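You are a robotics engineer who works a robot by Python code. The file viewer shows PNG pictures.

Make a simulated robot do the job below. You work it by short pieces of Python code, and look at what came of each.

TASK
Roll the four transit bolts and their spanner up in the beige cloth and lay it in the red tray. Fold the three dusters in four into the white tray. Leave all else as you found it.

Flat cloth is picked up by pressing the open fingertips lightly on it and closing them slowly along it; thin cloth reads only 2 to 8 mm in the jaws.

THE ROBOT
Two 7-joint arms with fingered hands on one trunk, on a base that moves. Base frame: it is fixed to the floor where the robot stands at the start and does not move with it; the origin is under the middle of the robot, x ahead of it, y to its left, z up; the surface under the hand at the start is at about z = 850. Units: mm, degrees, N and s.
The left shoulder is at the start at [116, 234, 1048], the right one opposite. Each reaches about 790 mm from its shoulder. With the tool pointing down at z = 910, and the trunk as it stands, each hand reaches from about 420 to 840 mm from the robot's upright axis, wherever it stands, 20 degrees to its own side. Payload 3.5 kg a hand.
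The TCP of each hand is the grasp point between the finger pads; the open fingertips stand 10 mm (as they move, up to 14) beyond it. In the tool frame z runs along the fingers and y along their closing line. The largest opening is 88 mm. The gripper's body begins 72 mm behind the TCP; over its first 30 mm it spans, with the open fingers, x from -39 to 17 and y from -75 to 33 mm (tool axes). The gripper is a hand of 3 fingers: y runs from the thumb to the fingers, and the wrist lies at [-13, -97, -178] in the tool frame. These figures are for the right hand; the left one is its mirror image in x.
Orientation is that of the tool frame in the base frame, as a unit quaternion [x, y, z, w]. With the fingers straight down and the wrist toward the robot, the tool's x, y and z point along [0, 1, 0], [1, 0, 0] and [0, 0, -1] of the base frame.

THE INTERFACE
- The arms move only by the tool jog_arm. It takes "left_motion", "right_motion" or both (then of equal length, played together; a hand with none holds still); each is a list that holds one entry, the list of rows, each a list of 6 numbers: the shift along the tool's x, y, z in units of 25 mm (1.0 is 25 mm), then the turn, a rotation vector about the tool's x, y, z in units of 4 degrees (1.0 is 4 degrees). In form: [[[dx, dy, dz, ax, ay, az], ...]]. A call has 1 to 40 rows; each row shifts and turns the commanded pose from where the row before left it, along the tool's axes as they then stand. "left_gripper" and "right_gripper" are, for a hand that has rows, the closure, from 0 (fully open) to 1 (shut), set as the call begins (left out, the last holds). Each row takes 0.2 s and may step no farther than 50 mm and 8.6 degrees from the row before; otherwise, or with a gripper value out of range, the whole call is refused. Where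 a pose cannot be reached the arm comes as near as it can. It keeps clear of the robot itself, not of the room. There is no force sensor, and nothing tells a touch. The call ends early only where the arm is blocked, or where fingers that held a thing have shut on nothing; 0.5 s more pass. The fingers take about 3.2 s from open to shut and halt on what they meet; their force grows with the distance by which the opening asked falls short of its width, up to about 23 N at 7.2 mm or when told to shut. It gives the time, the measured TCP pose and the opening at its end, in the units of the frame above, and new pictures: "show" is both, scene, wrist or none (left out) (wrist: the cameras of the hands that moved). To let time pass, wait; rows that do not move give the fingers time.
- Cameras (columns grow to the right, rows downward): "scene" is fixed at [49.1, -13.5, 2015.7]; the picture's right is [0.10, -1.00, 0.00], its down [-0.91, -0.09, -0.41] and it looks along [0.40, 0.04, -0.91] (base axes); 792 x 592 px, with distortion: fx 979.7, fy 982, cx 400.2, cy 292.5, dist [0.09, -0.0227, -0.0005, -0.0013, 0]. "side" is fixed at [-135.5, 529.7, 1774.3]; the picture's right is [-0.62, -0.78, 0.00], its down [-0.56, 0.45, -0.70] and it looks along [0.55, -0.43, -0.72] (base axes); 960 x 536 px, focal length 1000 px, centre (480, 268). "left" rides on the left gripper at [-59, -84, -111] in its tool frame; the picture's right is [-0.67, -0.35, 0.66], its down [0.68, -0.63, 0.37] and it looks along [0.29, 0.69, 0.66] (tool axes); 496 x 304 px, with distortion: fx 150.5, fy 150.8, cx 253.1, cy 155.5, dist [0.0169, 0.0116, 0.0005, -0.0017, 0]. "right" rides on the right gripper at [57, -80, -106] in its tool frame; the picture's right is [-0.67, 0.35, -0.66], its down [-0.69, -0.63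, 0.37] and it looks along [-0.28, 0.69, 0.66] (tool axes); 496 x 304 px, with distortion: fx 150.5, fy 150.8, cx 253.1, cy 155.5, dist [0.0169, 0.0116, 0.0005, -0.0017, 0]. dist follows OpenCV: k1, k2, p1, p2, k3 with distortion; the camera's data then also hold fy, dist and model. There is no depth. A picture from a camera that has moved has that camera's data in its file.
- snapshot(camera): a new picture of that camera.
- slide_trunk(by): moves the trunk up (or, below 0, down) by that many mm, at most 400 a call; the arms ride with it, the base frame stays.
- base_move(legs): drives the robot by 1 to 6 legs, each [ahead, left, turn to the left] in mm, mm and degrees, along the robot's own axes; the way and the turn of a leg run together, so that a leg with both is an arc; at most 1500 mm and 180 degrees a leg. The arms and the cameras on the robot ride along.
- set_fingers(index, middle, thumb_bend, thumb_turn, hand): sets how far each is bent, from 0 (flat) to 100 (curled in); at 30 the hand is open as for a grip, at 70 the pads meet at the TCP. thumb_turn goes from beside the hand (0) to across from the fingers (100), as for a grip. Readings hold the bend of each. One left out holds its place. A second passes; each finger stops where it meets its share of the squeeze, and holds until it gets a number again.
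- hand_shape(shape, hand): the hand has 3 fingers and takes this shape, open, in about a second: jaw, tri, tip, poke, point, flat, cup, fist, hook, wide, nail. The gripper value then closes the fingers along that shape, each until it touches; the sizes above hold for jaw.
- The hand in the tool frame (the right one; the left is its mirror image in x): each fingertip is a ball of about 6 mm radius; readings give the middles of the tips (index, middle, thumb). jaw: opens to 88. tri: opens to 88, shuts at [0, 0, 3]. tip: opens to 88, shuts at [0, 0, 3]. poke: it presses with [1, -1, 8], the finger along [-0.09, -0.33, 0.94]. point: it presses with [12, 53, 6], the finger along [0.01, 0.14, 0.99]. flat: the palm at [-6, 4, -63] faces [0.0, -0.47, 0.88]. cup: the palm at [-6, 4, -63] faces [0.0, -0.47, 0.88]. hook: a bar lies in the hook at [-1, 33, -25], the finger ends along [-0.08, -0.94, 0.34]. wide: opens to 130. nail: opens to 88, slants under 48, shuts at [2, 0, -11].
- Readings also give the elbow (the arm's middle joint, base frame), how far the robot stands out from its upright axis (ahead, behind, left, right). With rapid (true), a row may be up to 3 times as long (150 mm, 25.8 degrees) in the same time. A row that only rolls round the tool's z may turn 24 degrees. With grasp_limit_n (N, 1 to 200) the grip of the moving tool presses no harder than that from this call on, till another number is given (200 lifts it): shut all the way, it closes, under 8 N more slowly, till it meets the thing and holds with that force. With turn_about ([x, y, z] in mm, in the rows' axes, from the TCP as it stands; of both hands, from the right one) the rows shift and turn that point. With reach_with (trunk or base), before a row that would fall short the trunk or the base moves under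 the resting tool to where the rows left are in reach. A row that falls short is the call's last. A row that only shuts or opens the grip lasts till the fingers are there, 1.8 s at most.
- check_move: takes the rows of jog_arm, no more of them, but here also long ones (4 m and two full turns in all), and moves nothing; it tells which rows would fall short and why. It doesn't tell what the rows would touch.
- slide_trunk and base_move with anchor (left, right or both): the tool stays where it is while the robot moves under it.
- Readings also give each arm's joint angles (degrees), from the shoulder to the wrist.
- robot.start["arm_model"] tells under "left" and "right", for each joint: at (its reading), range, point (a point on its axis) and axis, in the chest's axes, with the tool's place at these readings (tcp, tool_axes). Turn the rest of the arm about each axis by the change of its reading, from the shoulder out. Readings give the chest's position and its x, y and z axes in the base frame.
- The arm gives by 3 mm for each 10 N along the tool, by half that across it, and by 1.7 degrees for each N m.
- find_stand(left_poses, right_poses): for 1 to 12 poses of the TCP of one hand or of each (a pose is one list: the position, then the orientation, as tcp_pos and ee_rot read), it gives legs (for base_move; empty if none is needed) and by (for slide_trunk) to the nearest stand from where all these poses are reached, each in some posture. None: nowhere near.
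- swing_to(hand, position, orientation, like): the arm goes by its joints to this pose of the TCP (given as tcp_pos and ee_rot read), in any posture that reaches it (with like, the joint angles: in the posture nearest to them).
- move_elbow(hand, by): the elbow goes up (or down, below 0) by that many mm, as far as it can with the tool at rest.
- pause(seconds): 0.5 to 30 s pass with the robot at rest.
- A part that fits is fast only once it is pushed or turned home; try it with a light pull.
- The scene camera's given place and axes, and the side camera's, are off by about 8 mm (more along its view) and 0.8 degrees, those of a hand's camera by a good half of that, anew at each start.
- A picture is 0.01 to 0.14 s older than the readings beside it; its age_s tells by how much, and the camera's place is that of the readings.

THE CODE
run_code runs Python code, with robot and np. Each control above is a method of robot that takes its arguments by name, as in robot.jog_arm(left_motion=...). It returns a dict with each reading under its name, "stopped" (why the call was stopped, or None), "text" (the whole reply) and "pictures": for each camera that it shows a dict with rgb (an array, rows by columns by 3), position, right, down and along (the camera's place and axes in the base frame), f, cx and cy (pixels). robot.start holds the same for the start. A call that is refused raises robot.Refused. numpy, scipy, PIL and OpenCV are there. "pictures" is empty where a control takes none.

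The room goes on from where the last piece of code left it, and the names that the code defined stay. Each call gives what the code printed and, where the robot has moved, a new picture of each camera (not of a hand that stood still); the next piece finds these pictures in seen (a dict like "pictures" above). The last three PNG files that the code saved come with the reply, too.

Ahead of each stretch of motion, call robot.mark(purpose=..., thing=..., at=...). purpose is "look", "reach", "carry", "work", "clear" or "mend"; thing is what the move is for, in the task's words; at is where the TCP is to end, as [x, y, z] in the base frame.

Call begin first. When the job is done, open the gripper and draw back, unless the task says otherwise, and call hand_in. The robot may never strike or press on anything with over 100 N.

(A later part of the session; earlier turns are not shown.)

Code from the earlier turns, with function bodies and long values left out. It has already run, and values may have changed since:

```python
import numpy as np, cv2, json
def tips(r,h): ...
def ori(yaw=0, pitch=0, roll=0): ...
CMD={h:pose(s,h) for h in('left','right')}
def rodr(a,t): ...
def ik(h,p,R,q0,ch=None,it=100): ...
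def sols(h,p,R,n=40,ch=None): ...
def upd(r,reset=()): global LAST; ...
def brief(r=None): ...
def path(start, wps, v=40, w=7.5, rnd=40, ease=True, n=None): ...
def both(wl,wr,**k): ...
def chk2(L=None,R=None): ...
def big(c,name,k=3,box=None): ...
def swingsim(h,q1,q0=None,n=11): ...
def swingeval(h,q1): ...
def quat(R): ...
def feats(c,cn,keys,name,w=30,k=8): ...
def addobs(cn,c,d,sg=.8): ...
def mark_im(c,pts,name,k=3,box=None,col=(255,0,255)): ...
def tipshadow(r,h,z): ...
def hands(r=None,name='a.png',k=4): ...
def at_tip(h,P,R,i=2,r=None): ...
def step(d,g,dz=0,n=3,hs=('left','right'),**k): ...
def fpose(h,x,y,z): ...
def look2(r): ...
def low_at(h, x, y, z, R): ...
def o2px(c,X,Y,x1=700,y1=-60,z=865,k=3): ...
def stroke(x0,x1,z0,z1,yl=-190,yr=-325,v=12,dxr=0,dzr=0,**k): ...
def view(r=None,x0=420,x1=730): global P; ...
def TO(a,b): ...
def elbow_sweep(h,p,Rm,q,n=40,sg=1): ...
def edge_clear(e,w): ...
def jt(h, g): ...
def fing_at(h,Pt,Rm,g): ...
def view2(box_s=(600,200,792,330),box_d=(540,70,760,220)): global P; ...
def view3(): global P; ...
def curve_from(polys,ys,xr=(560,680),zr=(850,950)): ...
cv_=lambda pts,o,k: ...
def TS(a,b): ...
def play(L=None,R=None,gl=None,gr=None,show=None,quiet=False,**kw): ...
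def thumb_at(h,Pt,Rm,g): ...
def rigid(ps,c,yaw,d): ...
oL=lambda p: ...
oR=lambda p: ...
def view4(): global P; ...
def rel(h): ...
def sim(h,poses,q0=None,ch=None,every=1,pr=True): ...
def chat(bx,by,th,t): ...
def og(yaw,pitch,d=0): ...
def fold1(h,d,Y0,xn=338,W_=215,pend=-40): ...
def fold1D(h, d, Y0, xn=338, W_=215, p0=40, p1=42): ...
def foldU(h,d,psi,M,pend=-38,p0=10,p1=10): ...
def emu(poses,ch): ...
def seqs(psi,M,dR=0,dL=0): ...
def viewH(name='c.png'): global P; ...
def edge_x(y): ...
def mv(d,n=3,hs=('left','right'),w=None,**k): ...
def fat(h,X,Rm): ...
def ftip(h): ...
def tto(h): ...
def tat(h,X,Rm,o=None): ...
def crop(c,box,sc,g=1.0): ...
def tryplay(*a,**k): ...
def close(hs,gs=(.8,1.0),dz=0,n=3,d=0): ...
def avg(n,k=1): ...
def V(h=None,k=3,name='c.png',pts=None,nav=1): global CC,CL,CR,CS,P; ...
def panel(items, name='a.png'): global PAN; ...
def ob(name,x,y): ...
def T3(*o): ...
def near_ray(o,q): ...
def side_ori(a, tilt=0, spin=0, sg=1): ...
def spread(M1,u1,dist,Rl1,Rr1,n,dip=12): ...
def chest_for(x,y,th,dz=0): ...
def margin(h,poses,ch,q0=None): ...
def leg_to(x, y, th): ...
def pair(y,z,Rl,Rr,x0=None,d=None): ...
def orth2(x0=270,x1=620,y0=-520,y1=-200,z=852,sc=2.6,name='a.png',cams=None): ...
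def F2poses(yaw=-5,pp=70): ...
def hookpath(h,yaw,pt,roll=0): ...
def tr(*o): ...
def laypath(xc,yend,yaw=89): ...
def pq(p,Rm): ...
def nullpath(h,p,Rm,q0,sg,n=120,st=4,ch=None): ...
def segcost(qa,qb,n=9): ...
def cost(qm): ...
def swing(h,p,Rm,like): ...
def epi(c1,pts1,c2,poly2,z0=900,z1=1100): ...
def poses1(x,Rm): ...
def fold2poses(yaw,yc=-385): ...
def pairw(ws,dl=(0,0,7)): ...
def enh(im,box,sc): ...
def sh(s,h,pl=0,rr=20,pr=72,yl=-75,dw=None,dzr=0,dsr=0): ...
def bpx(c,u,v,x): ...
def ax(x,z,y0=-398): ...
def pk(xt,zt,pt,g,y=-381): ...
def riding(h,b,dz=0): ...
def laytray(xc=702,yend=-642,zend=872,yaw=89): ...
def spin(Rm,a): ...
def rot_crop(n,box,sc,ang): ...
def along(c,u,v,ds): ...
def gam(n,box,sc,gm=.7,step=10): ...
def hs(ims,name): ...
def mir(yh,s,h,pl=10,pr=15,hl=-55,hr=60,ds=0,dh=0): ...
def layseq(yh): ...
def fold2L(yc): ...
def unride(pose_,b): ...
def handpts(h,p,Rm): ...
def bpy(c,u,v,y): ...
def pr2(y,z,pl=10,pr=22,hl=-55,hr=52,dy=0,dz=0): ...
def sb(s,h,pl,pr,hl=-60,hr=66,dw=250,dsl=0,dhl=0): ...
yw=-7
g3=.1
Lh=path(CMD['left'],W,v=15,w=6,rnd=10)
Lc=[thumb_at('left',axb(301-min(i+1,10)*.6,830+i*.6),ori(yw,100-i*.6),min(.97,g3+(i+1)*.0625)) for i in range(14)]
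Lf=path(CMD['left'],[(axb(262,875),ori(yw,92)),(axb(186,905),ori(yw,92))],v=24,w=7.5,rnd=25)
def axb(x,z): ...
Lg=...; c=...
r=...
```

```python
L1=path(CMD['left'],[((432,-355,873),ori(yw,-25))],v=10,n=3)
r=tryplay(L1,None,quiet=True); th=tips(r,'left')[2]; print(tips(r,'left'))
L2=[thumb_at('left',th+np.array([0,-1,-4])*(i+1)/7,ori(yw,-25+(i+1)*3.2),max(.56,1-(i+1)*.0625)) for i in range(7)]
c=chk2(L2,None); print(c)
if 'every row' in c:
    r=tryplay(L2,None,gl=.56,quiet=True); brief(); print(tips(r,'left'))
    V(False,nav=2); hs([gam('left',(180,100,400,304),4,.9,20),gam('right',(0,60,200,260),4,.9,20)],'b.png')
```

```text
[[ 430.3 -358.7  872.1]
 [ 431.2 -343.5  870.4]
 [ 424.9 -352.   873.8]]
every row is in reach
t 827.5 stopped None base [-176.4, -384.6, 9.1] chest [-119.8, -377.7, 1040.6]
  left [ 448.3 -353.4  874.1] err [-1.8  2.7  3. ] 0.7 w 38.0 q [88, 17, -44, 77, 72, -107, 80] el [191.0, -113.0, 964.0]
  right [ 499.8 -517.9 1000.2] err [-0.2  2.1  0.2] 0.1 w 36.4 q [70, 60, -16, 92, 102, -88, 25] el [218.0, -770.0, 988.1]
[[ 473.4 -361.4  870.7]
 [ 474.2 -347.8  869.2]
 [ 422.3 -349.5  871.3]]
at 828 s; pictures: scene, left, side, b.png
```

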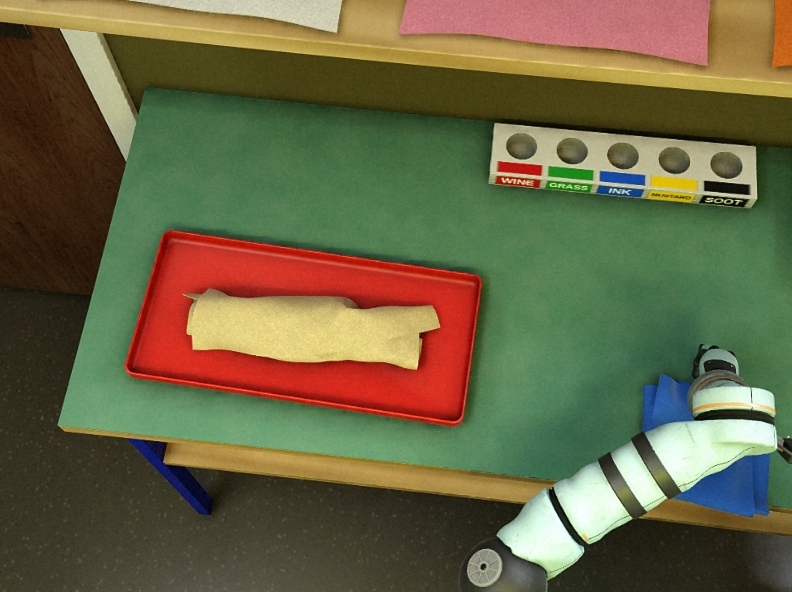

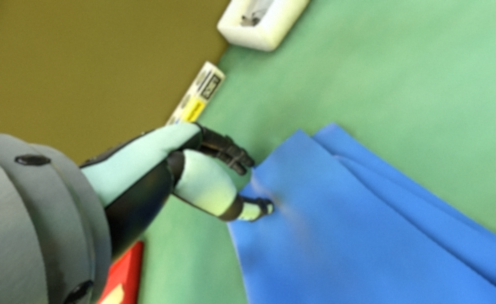

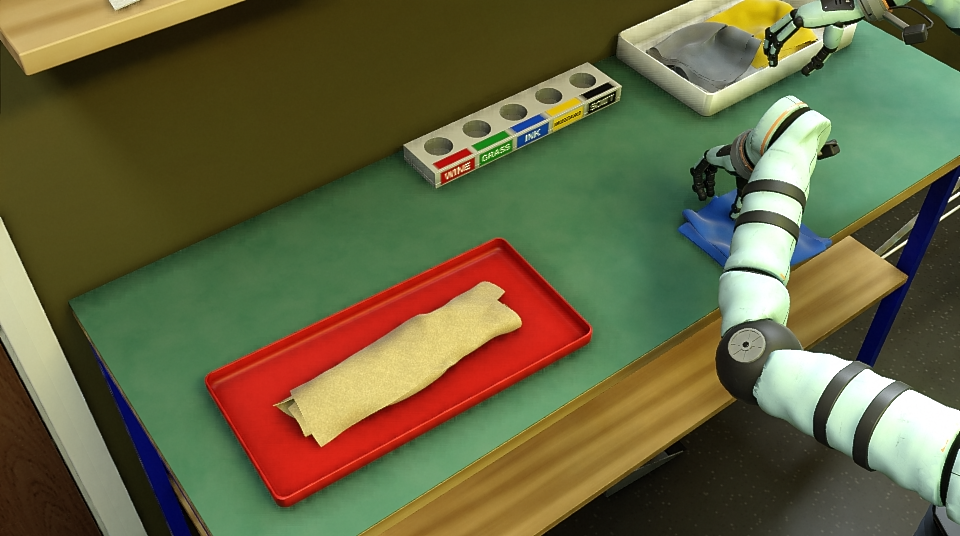

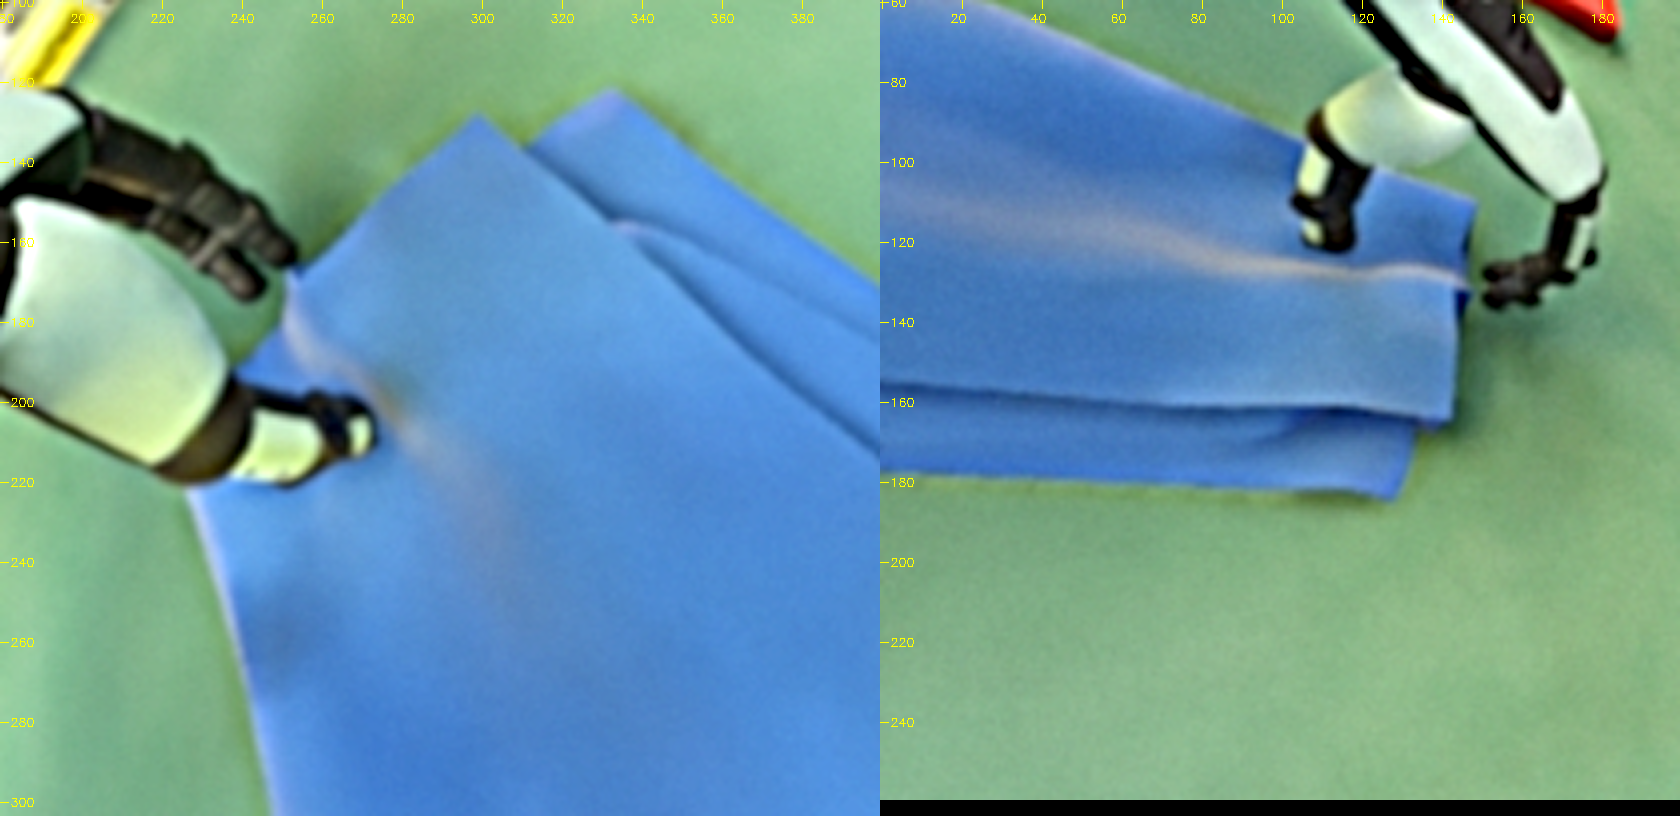

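```python
robot.mark(purpose='reach',thing='blue duster folded in four, by its fold',at=[340,-350,864])
L=path(CMD['left'],[((454,-354,910),ori(yw,-2)),((440,-270,965),ori(-25,4)),((400,-140,990),ori(-45,10))],v=30,w=6,rnd=25)
R=path(CMD['right'],[((420,-470,985),ori(20,14)),((345,-365,940),ori(-5,14)),((338,-352,908),ori(-6,14))],v=26,w=6,rnd=25)
R=[CMD['right']]*4+R; L=L+[L[-1]]*(len(R)-len(L))
c=chk2(L,R); print(len(R),c)
print([round(np.linalg.norm(handpts('left',*a)[:,None]-handpts('right',*b_)[None],axis=2).min()) for a,b_ in zip(L,R)]); sim('right',R,every=9)
if 'every row' in c:
    r=tryplay(L,R,gl=0.0,gr=.3,quiet=True); brief(); print(tips(r,'right'))
    V(False,nav=3); orth2(260,520,-480,-230,858,3,'a.png'); hs([gam('right',(120,80,340,304),4,.9,20)],'b.png')
```

```text
16 every row is in reach
[172, 171, 187, 202, 212, 221, 235, 249, 261, 265, 257, 241, 219, 202, 200, 201]
  r [ 500 -520 1000] e 0.000 [ 70  60 -16  91 102 -88  24] el [ 220 -770  985] wr [ 410 -628 1147]
  r [ 400 -442  973] e 0.000 [  81   60  -39  124   85 -114  102] el [ 237 -750 1015] wr [ 269 -485 1122]
  r [ 338 -352  908] e 0.001 [ 102   42  -72  122  101 -143  165] el [ 277 -627 1058] wr [ 200 -350 1057]
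t 831.9 stopped None base [-176.4, -384.6, 9.1] chest [-119.9, -375.8, 1039.7]
  left [ 397.3 -137.7  991. ] err [-2.7  2.3  1. ] 0.7 w 79.8 q [73, 48, -13, 95, 110, -104, 25] el [118.0, 59.0, 962.0]
  right [ 337.7 -350.4  907.7] err [-0.3  1.6 -0.3] 0.3 w 59.3 q [107, 43, -77, 123, 100, -137, 164] el [274.0, -625.0, 1085.0]
[[ 373.2 -348.8  914. ]
 [ 373.5 -362.5  914.3]
 [ 303.  -347.2  896.6]]
at 834 s; pictures: scene, right, left, side, a.png, b.png
```

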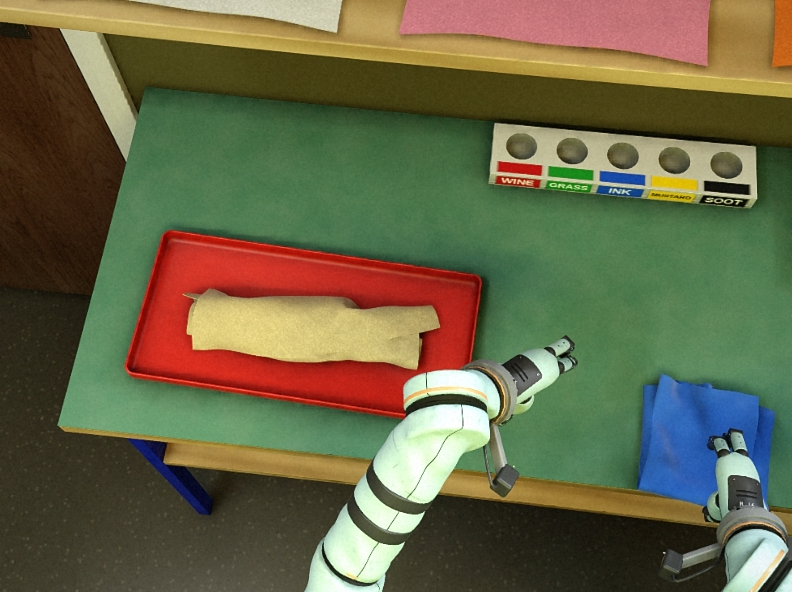

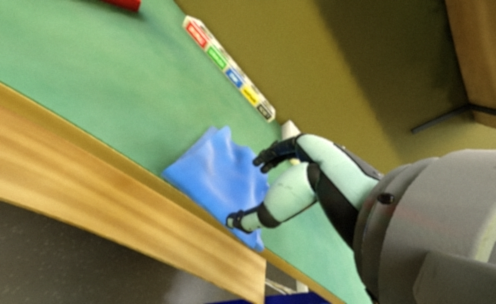

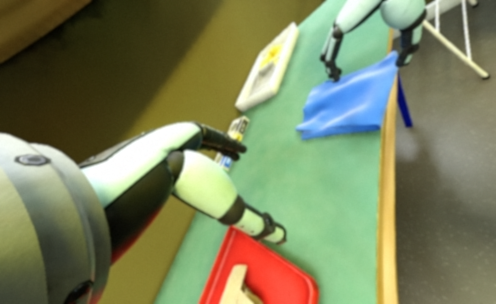

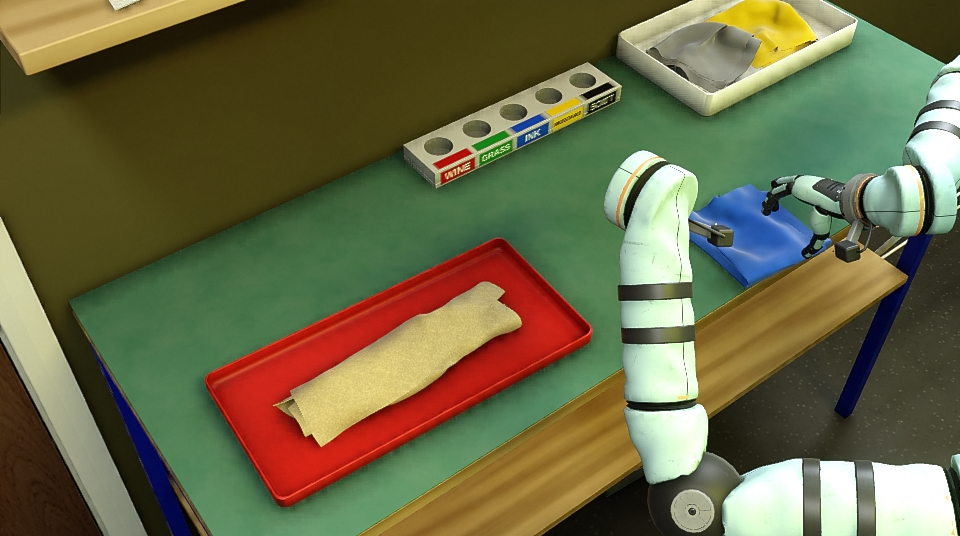

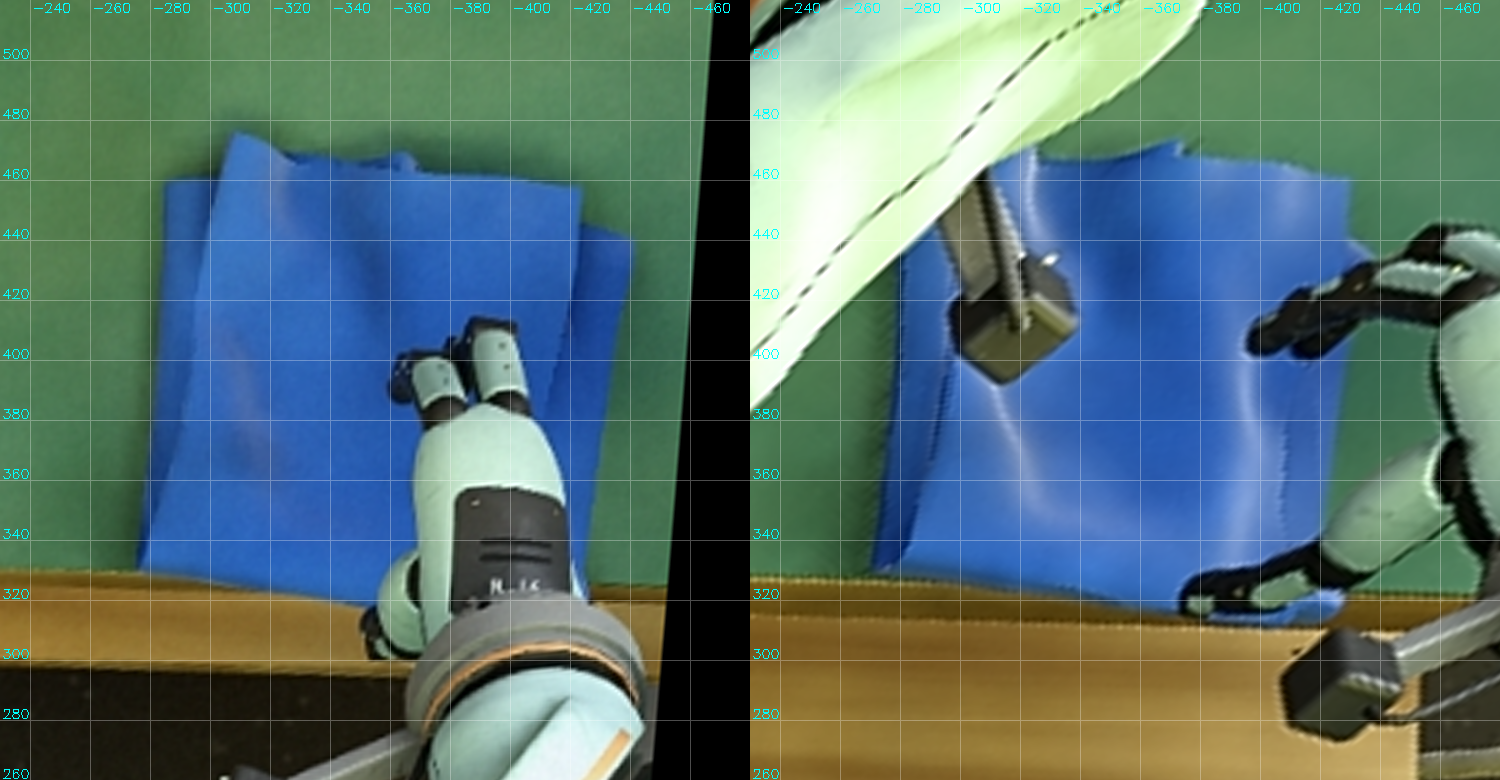

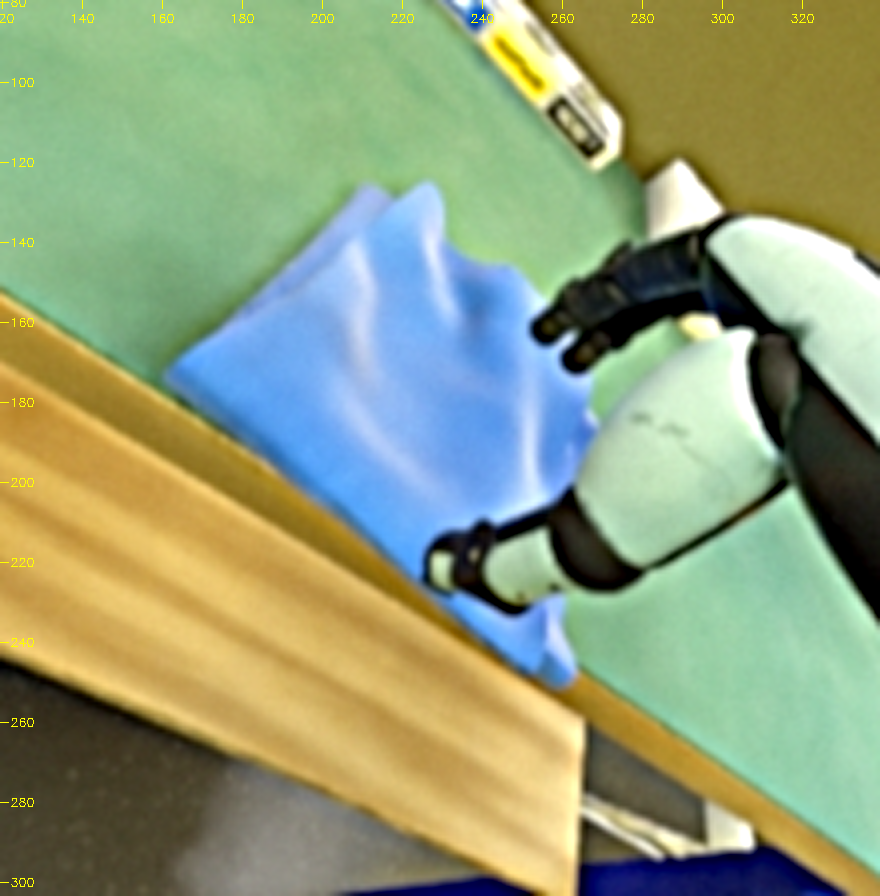

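```python
def pk(xt,zt,pt,g,y=-352,yw=-2): return thumb_at('right',(xt,y,zt),ori(yw,pt),g)
R1=path(CMD['right'],[pk(303,848,24,.3)],v=16,n=4)
TH=[(309,848,878),(315,849,876),(319,851,874),(321,855,872),(324,857.5,870),(328,858,869),(331,858,868),(333,858,868)]
R2=[]
for i,(xt,zt,zf) in enumerate(TH):
    g=.3+.0625*(i+1); gap=88*(1-g)+12
    R2.append(pk(xt,zt,np.degrees(np.arcsin((zf-zt)/gap))+1,g))
print([np.round(p+R_@jt('right',.3+.0625*(i+1))[0]).tolist() for i,(p,R_) in enumerate(R2)])
R3=[(np.array([345,-352,866.]),ori(-2,30)),((350,-352,895),ori(0,27)),((400,-360,985),ori(8,15)),((430,-370,1030),ori(15,10))]
c=chk2(None,R1+R2+path(R2[-1],R3,v=26)); print(c)
if 'every row' in c:
    r=tryplay(None,R1,quiet=True); print(tips(r,'right'))
    r=tryplay(None,R2,gr=.8,quiet=True); brief(); print(tips(r,'right'))
    V(False,nav=2); hs([gam('right',(140,100,340,290),4,.9,20),gam('left',(280,20,430,160),5,.9,20)],'b.png')
```

```text
[[370.0, -349.0, 878.0], [371.0, -349.0, 876.0], [371.0, -349.0, 874.0], [370.0, -349.0, 872.0], [369.0, -349.0, 870.0], [367.0, -348.0, 869.0], [365.0, -348.0, 868.0], [361.0, -348.0, 868.0]]
every row is in reach
[[ 369.  -347.7  876.9]
 [ 370.2 -361.3  877.4]
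 [ 302.8 -350.7  848. ]]
t 839.0 stopped None base [-176.4, -384.6, 9.1] chest [-120.0, -375.7, 1039.8]
  left [ 397.3 -137.5  991. ] err [-2.7  2.5  1. ] 0.7 w 79.8 q [73, 48, -13, 95, 110, -104, 25] el [118.0, 59.0, 962.0]
  right [ 346.1 -350.8  865.3] err [ 0.2  1.7 -0.3] 0.4 w 12.2 q [101, 42, -83, 125, 83, -135, 163] el [276.0, -628.0, 1049.0]
[[ 353.6 -346.3  866.1]
 [ 356.2 -360.3  867.2]
 [ 340.3 -349.4  861.9]]
at 840 s; pictures: scene, right, side, b.png
```

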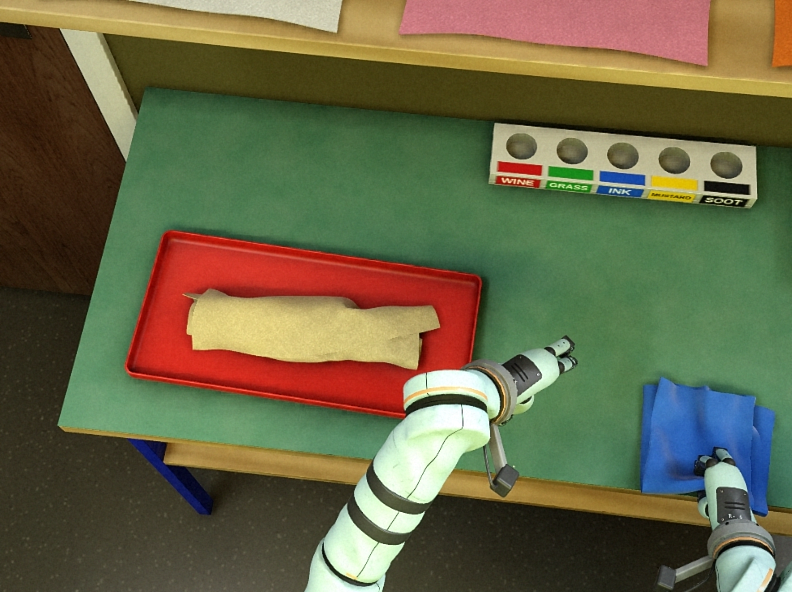

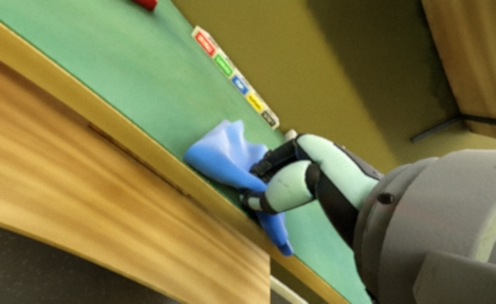

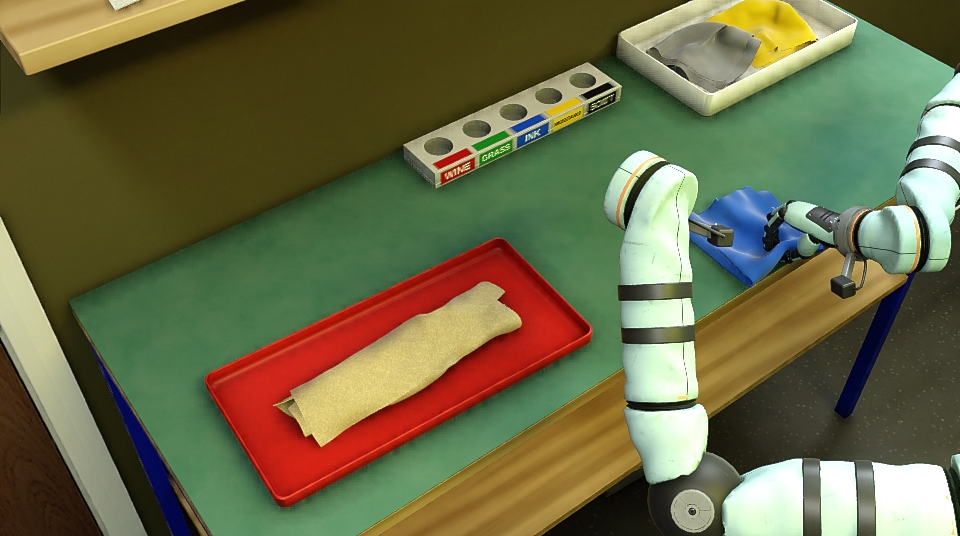

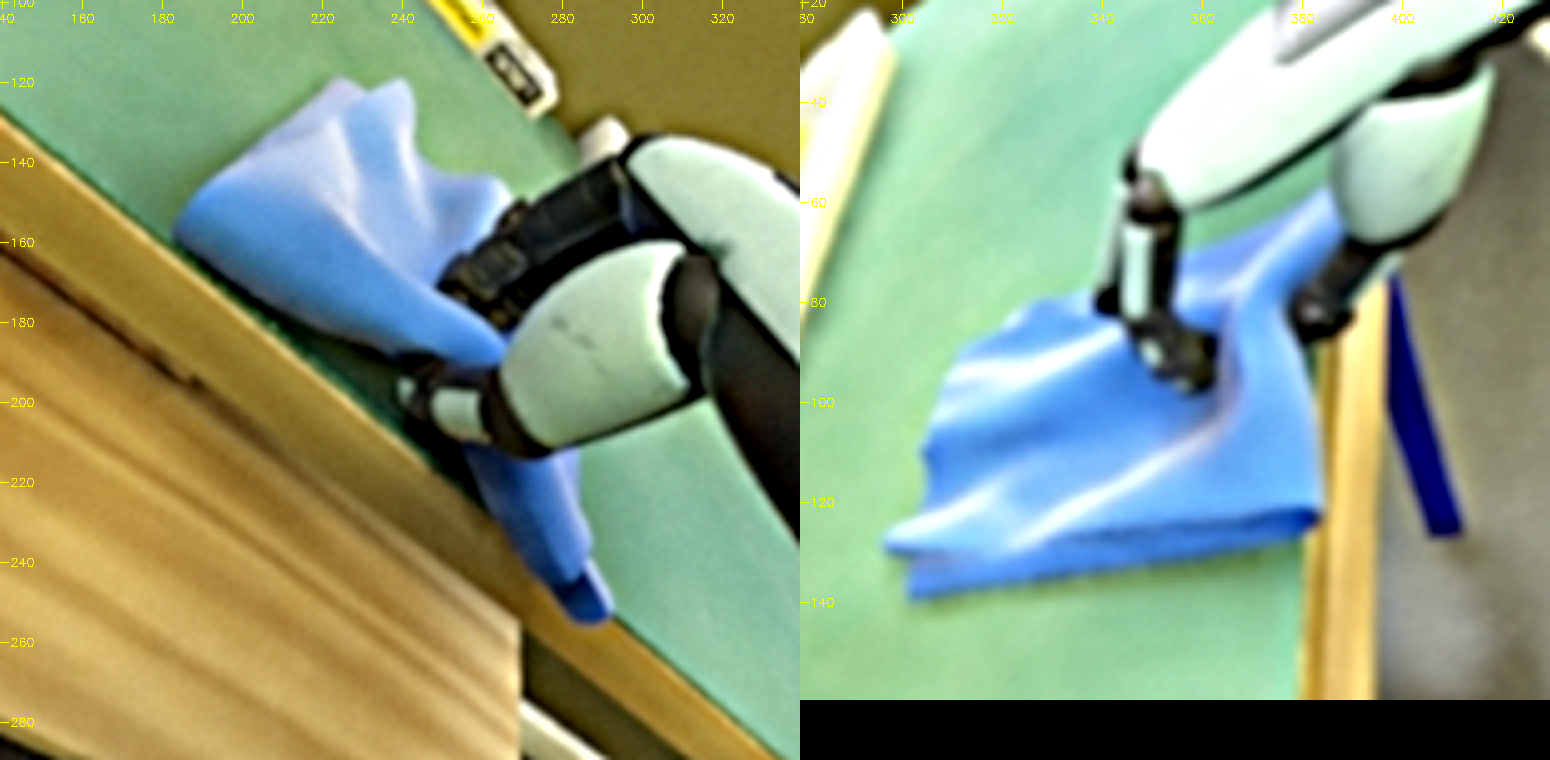

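```python
R2=[(np.array(p,float),ori(-2,a)) for p,a in[((346,-352.4,866),24),((346,-352.4,866.5),28),((346,-352.4,867),30),((346,-352.4,867),30)]]
r=tryplay(None,R2,gr=1.0,quiet=True); print(r['right_gripper_width'],tips(r,'right'))
robot.mark(purpose='carry',thing='blue duster folded in four, to the white tray',at=[710,-645,895])
R3=path(CMD['right'],[((351,-353,897),ori(0,27)),((400,-360,985),ori(12,16)),((440,-375,1030),ori(30,14))],v=24,w=6,rnd=25)
c=chk2(None,R3); print(c)
if 'every row' in c:
    r=tryplay(None,R3,quiet=True); brief()
    V(False,nav=1); hs([gam('right',(120,100,340,290),4,.9,20),gam('left',(240,0,430,160),5,.9,20)],'b.png')
```

```text
3.9 [[ 354.4 -346.5  867.2]
 [ 352.4 -360.   868.4]
 [ 341.  -349.4  862.5]]
every row is in reach
t 846.2 stopped None base [-176.4, -384.6, 9.1] chest [-120.4, -376.3, 1041.1]
  left [ 397.5 -137.7  991.4] err [-2.5  2.3  1.4] 0.7 w 79.8 q [73, 48, -13, 95, 110, -104, 25] el [117.0, 58.0, 963.0]
  right [ 439.6 -374.  1030.4] err [-0.4  1.   0.4] 0.2 w 1.3 q [100, 60, -53, 106, 89, -87, 76] el [249.0, -717.0, 1091.0]
at 847 s; pictures: scene, right, side, b.png
```

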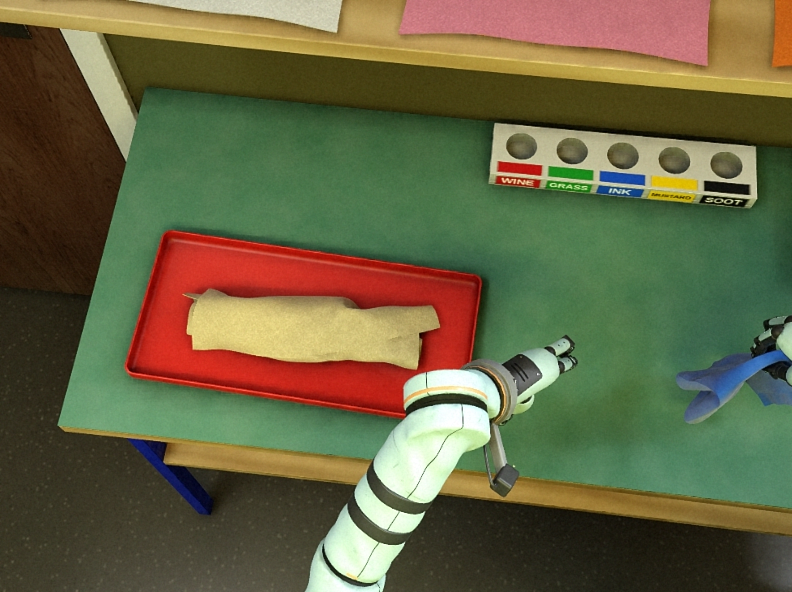

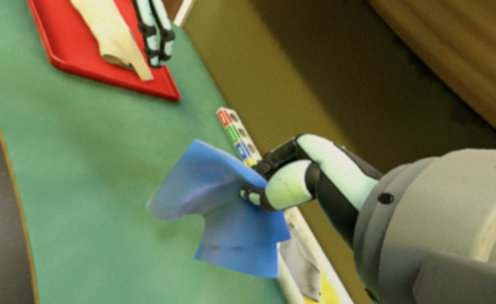

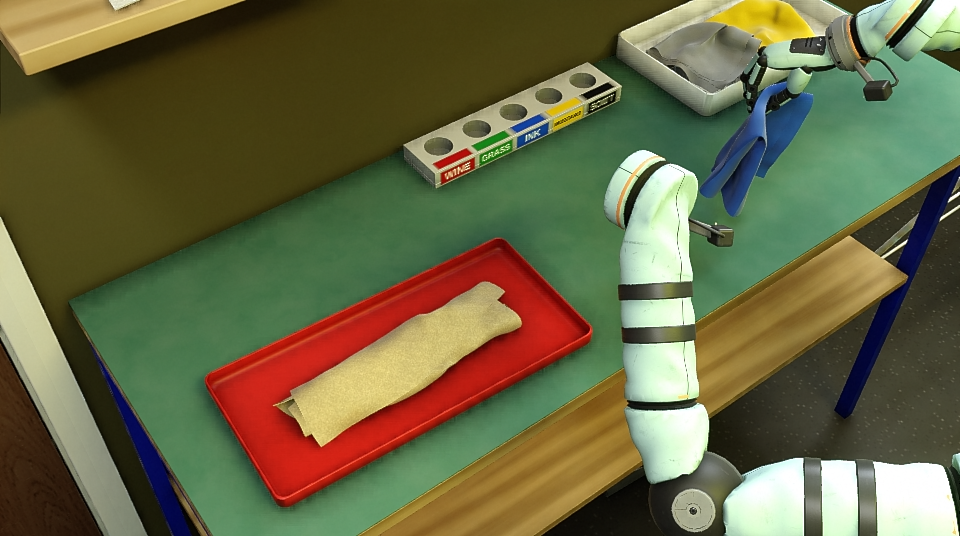

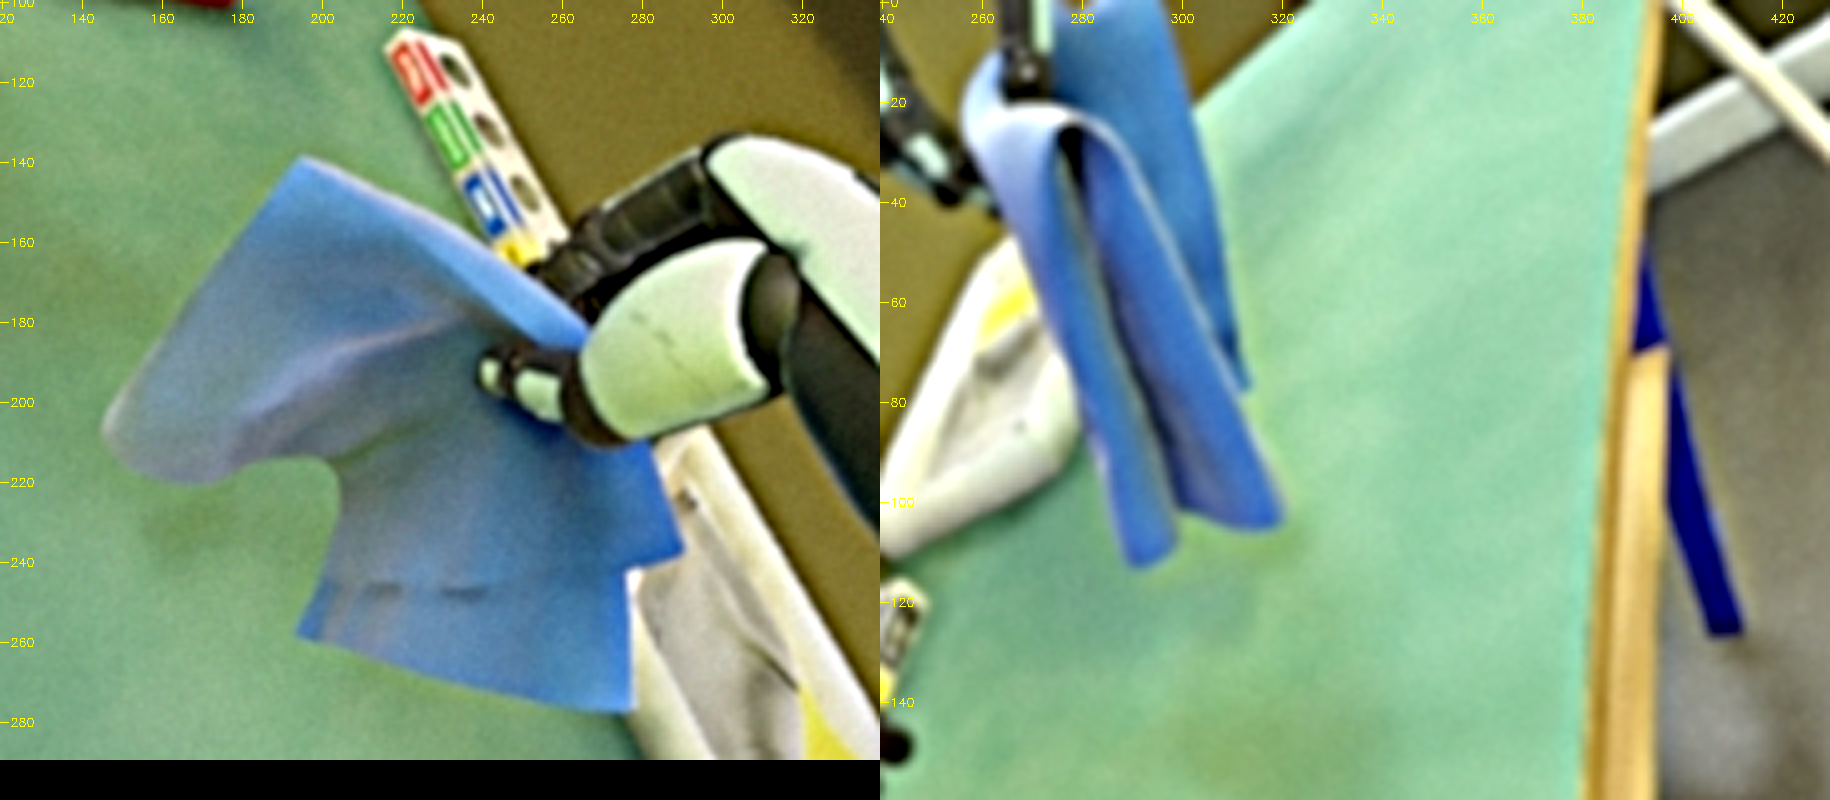

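```python
b=(-12,-545,17); print(riding('right',b)[0],riding('left',b)[0])
r=upd(robot.base_move(legs=[leg_to(*b)]),reset=('left','right')); brief()
R1=path(CMD['right'],[((650,-440,1040),ori(68,20)),((703,-455,1022),ori(89,25))],v=26,w=7,rnd=30)
R2=path(R1[-1],[((704,-452,988),ori(89,25)),((706,-485,972),ori(89,28)),((707,-528,950),ori(89,30)),((708,-575,927),ori(89,30))],v=20,w=7,rnd=18)
c=chk2(None,R1+R2+[((710,-645,895),ori(89,22))]); print(c)
if 'every row' in c:
    r=tryplay(None,R1,quiet=True); brief()
    V(False,nav=1); hs([gam('right',(100,110,330,304),4,.9,20),gam('side',(590,0,720,110),5,.9,20)],'b.png')
```

```text
[ 597.2 -450.8 1030. ] [ 525.3 -223.5  990. ]
t 851.1 stopped None base [-15.8, -547.6, 17.0] chest [42.7, -528.5, 1041.1]
  left [ 522.5 -220.7  991.6] err [0. 0. 0.] 0.0 w 79.8 q [73, 48, -13, 95, 110, -104, 25] el [218.0, -65.0, 963.0]
  right [ 596.7 -448.8 1030.4] err [0. 0. 0.] 0.0 w 1.3 q [100, 60, -53, 106, 89, -87, 76] el [456.0, -815.0, 1091.0]
every row is in reach
t 853.7 stopped None base [-15.9, -547.6, 17.0] chest [43.2, -528.5, 1041.1]
  left [ 522.5 -220.6  991.4] err [ 0.   0.1 -0.2] 0.1 w 79.8 q [73, 48, -13, 95, 110, -104, 25] el [218.0, -65.0, 963.0]
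  right [ 703.3 -454.7 1022.1] err [0.3 0.3 0.1] 0.1 w 1.3 q [94, 42, -30, 47, 134, -90, -25] el [470.0, -743.0, 1043.0]
at 854 s; pictures: scene, right, left, side, b.png
```

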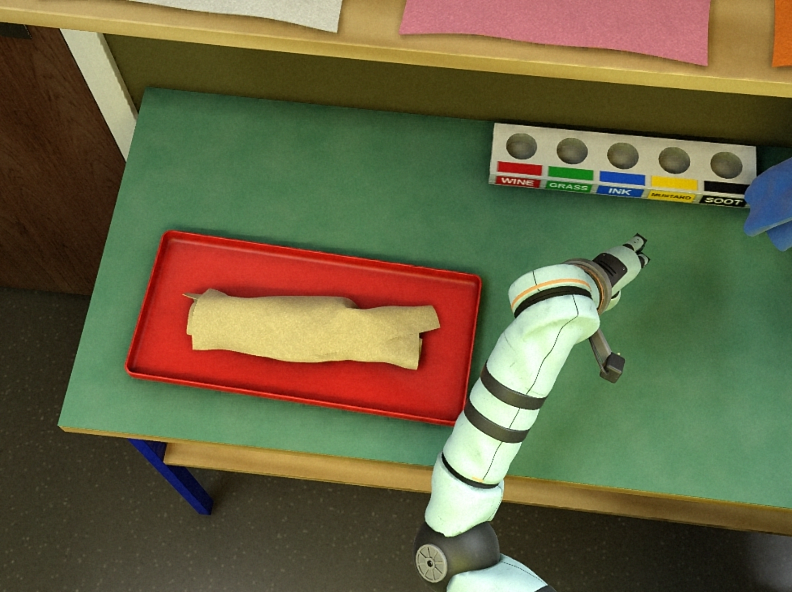

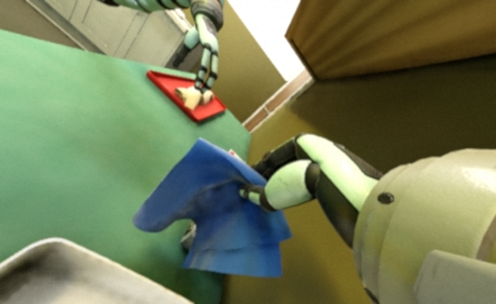

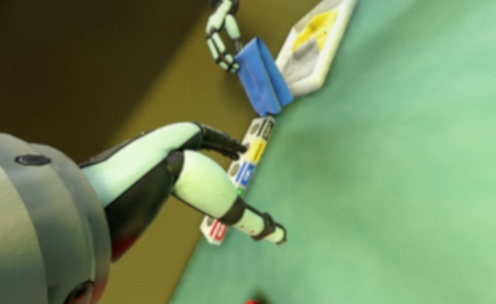

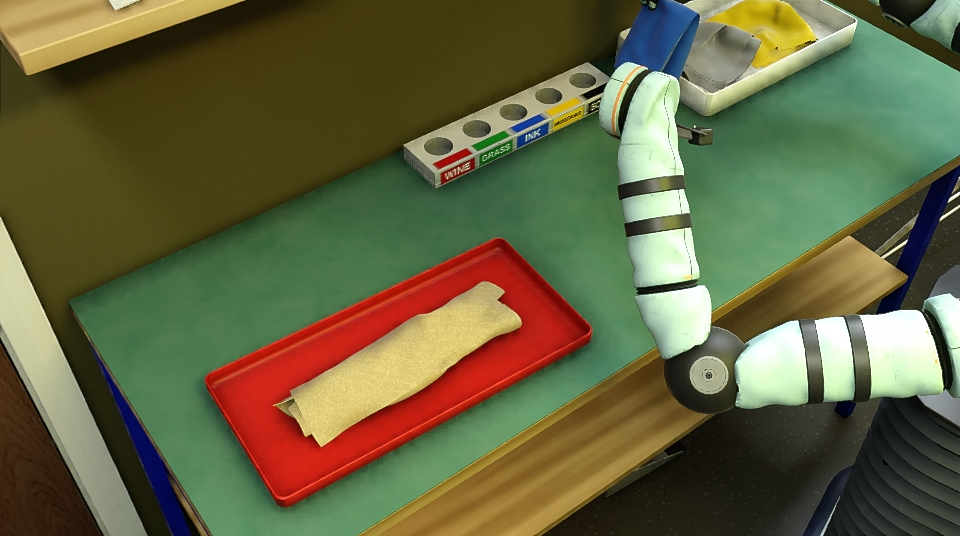

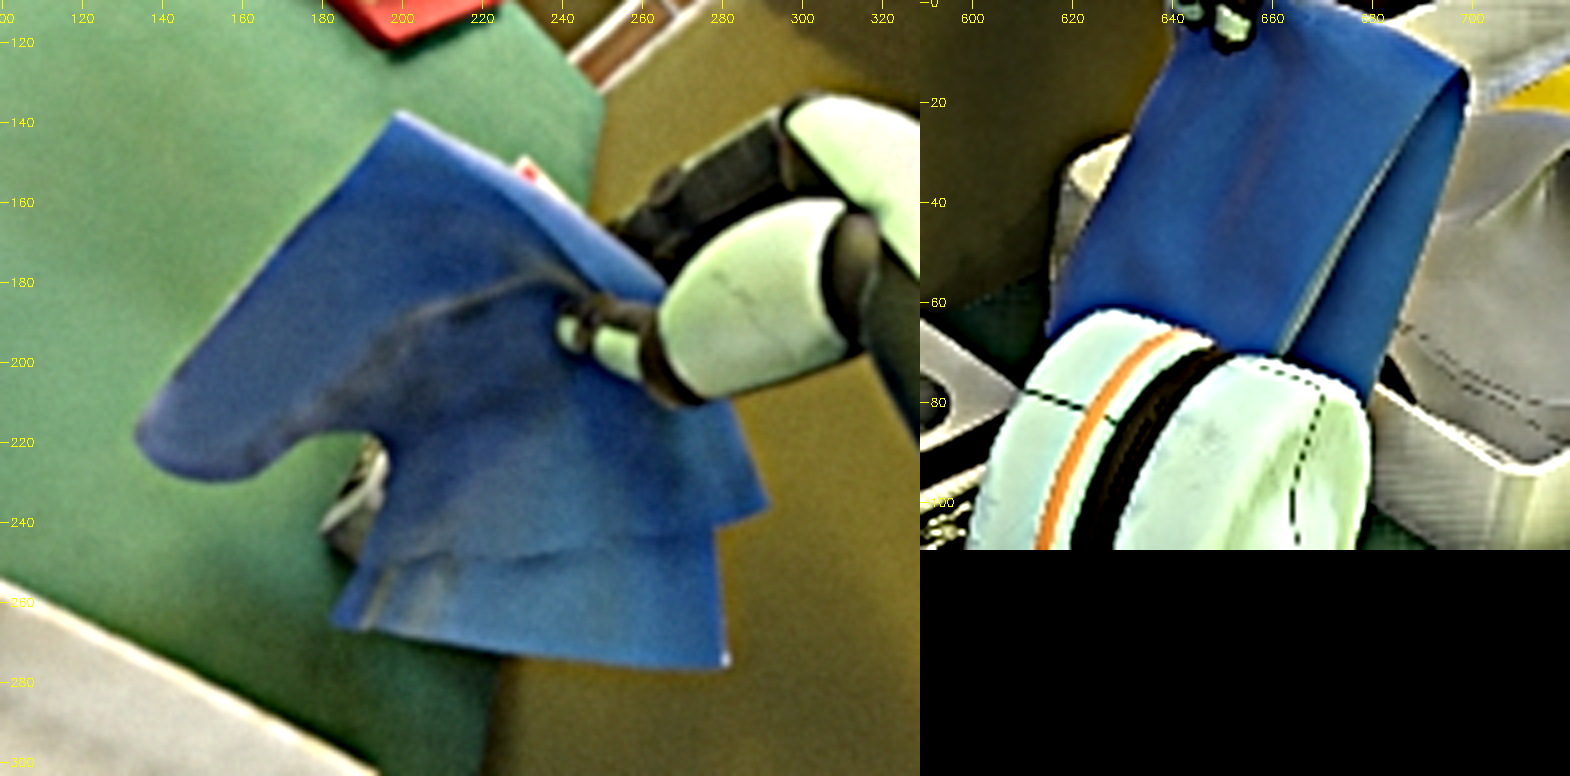

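```python
R2=path(CMD['right'],[((704,-462,992),ori(89,25)),((705,-490,972),ori(89,28)),((706,-530,950),ori(89,30)),((707,-590,922),ori(89,30))],v=20,w=7,rnd=18)
c=chk2(None,R2); print(c)
if 'every row' in c:
    r=tryplay(None,R2,quiet=True); brief()
    V(False,nav=2); hs([gam('right',(110,100,330,304),4,.9,20),gam('side',(600,0,790,125),5,.9,20)],'b.png')
```

```text
every row is in reach
t 859.1 stopped None base [-15.9, -547.6, 17.0] chest [43.1, -529.1, 1041.1]
  left [ 522.8 -221.1  991.4] err [ 0.3 -0.4 -0.2] 0.1 w 79.8 q [73, 48, -13, 95, 110, -104, 25] el [218.0, -65.0, 963.0]
  right [ 708.2 -590.3  921.9] err [ 1.2 -0.3 -0.1] 0.2 w 1.0 q [71, 52, -18, 54, 143, -94, -38] el [442.0, -835.0, 966.0]
at 860 s; pictures: scene, right, side, b.png
```

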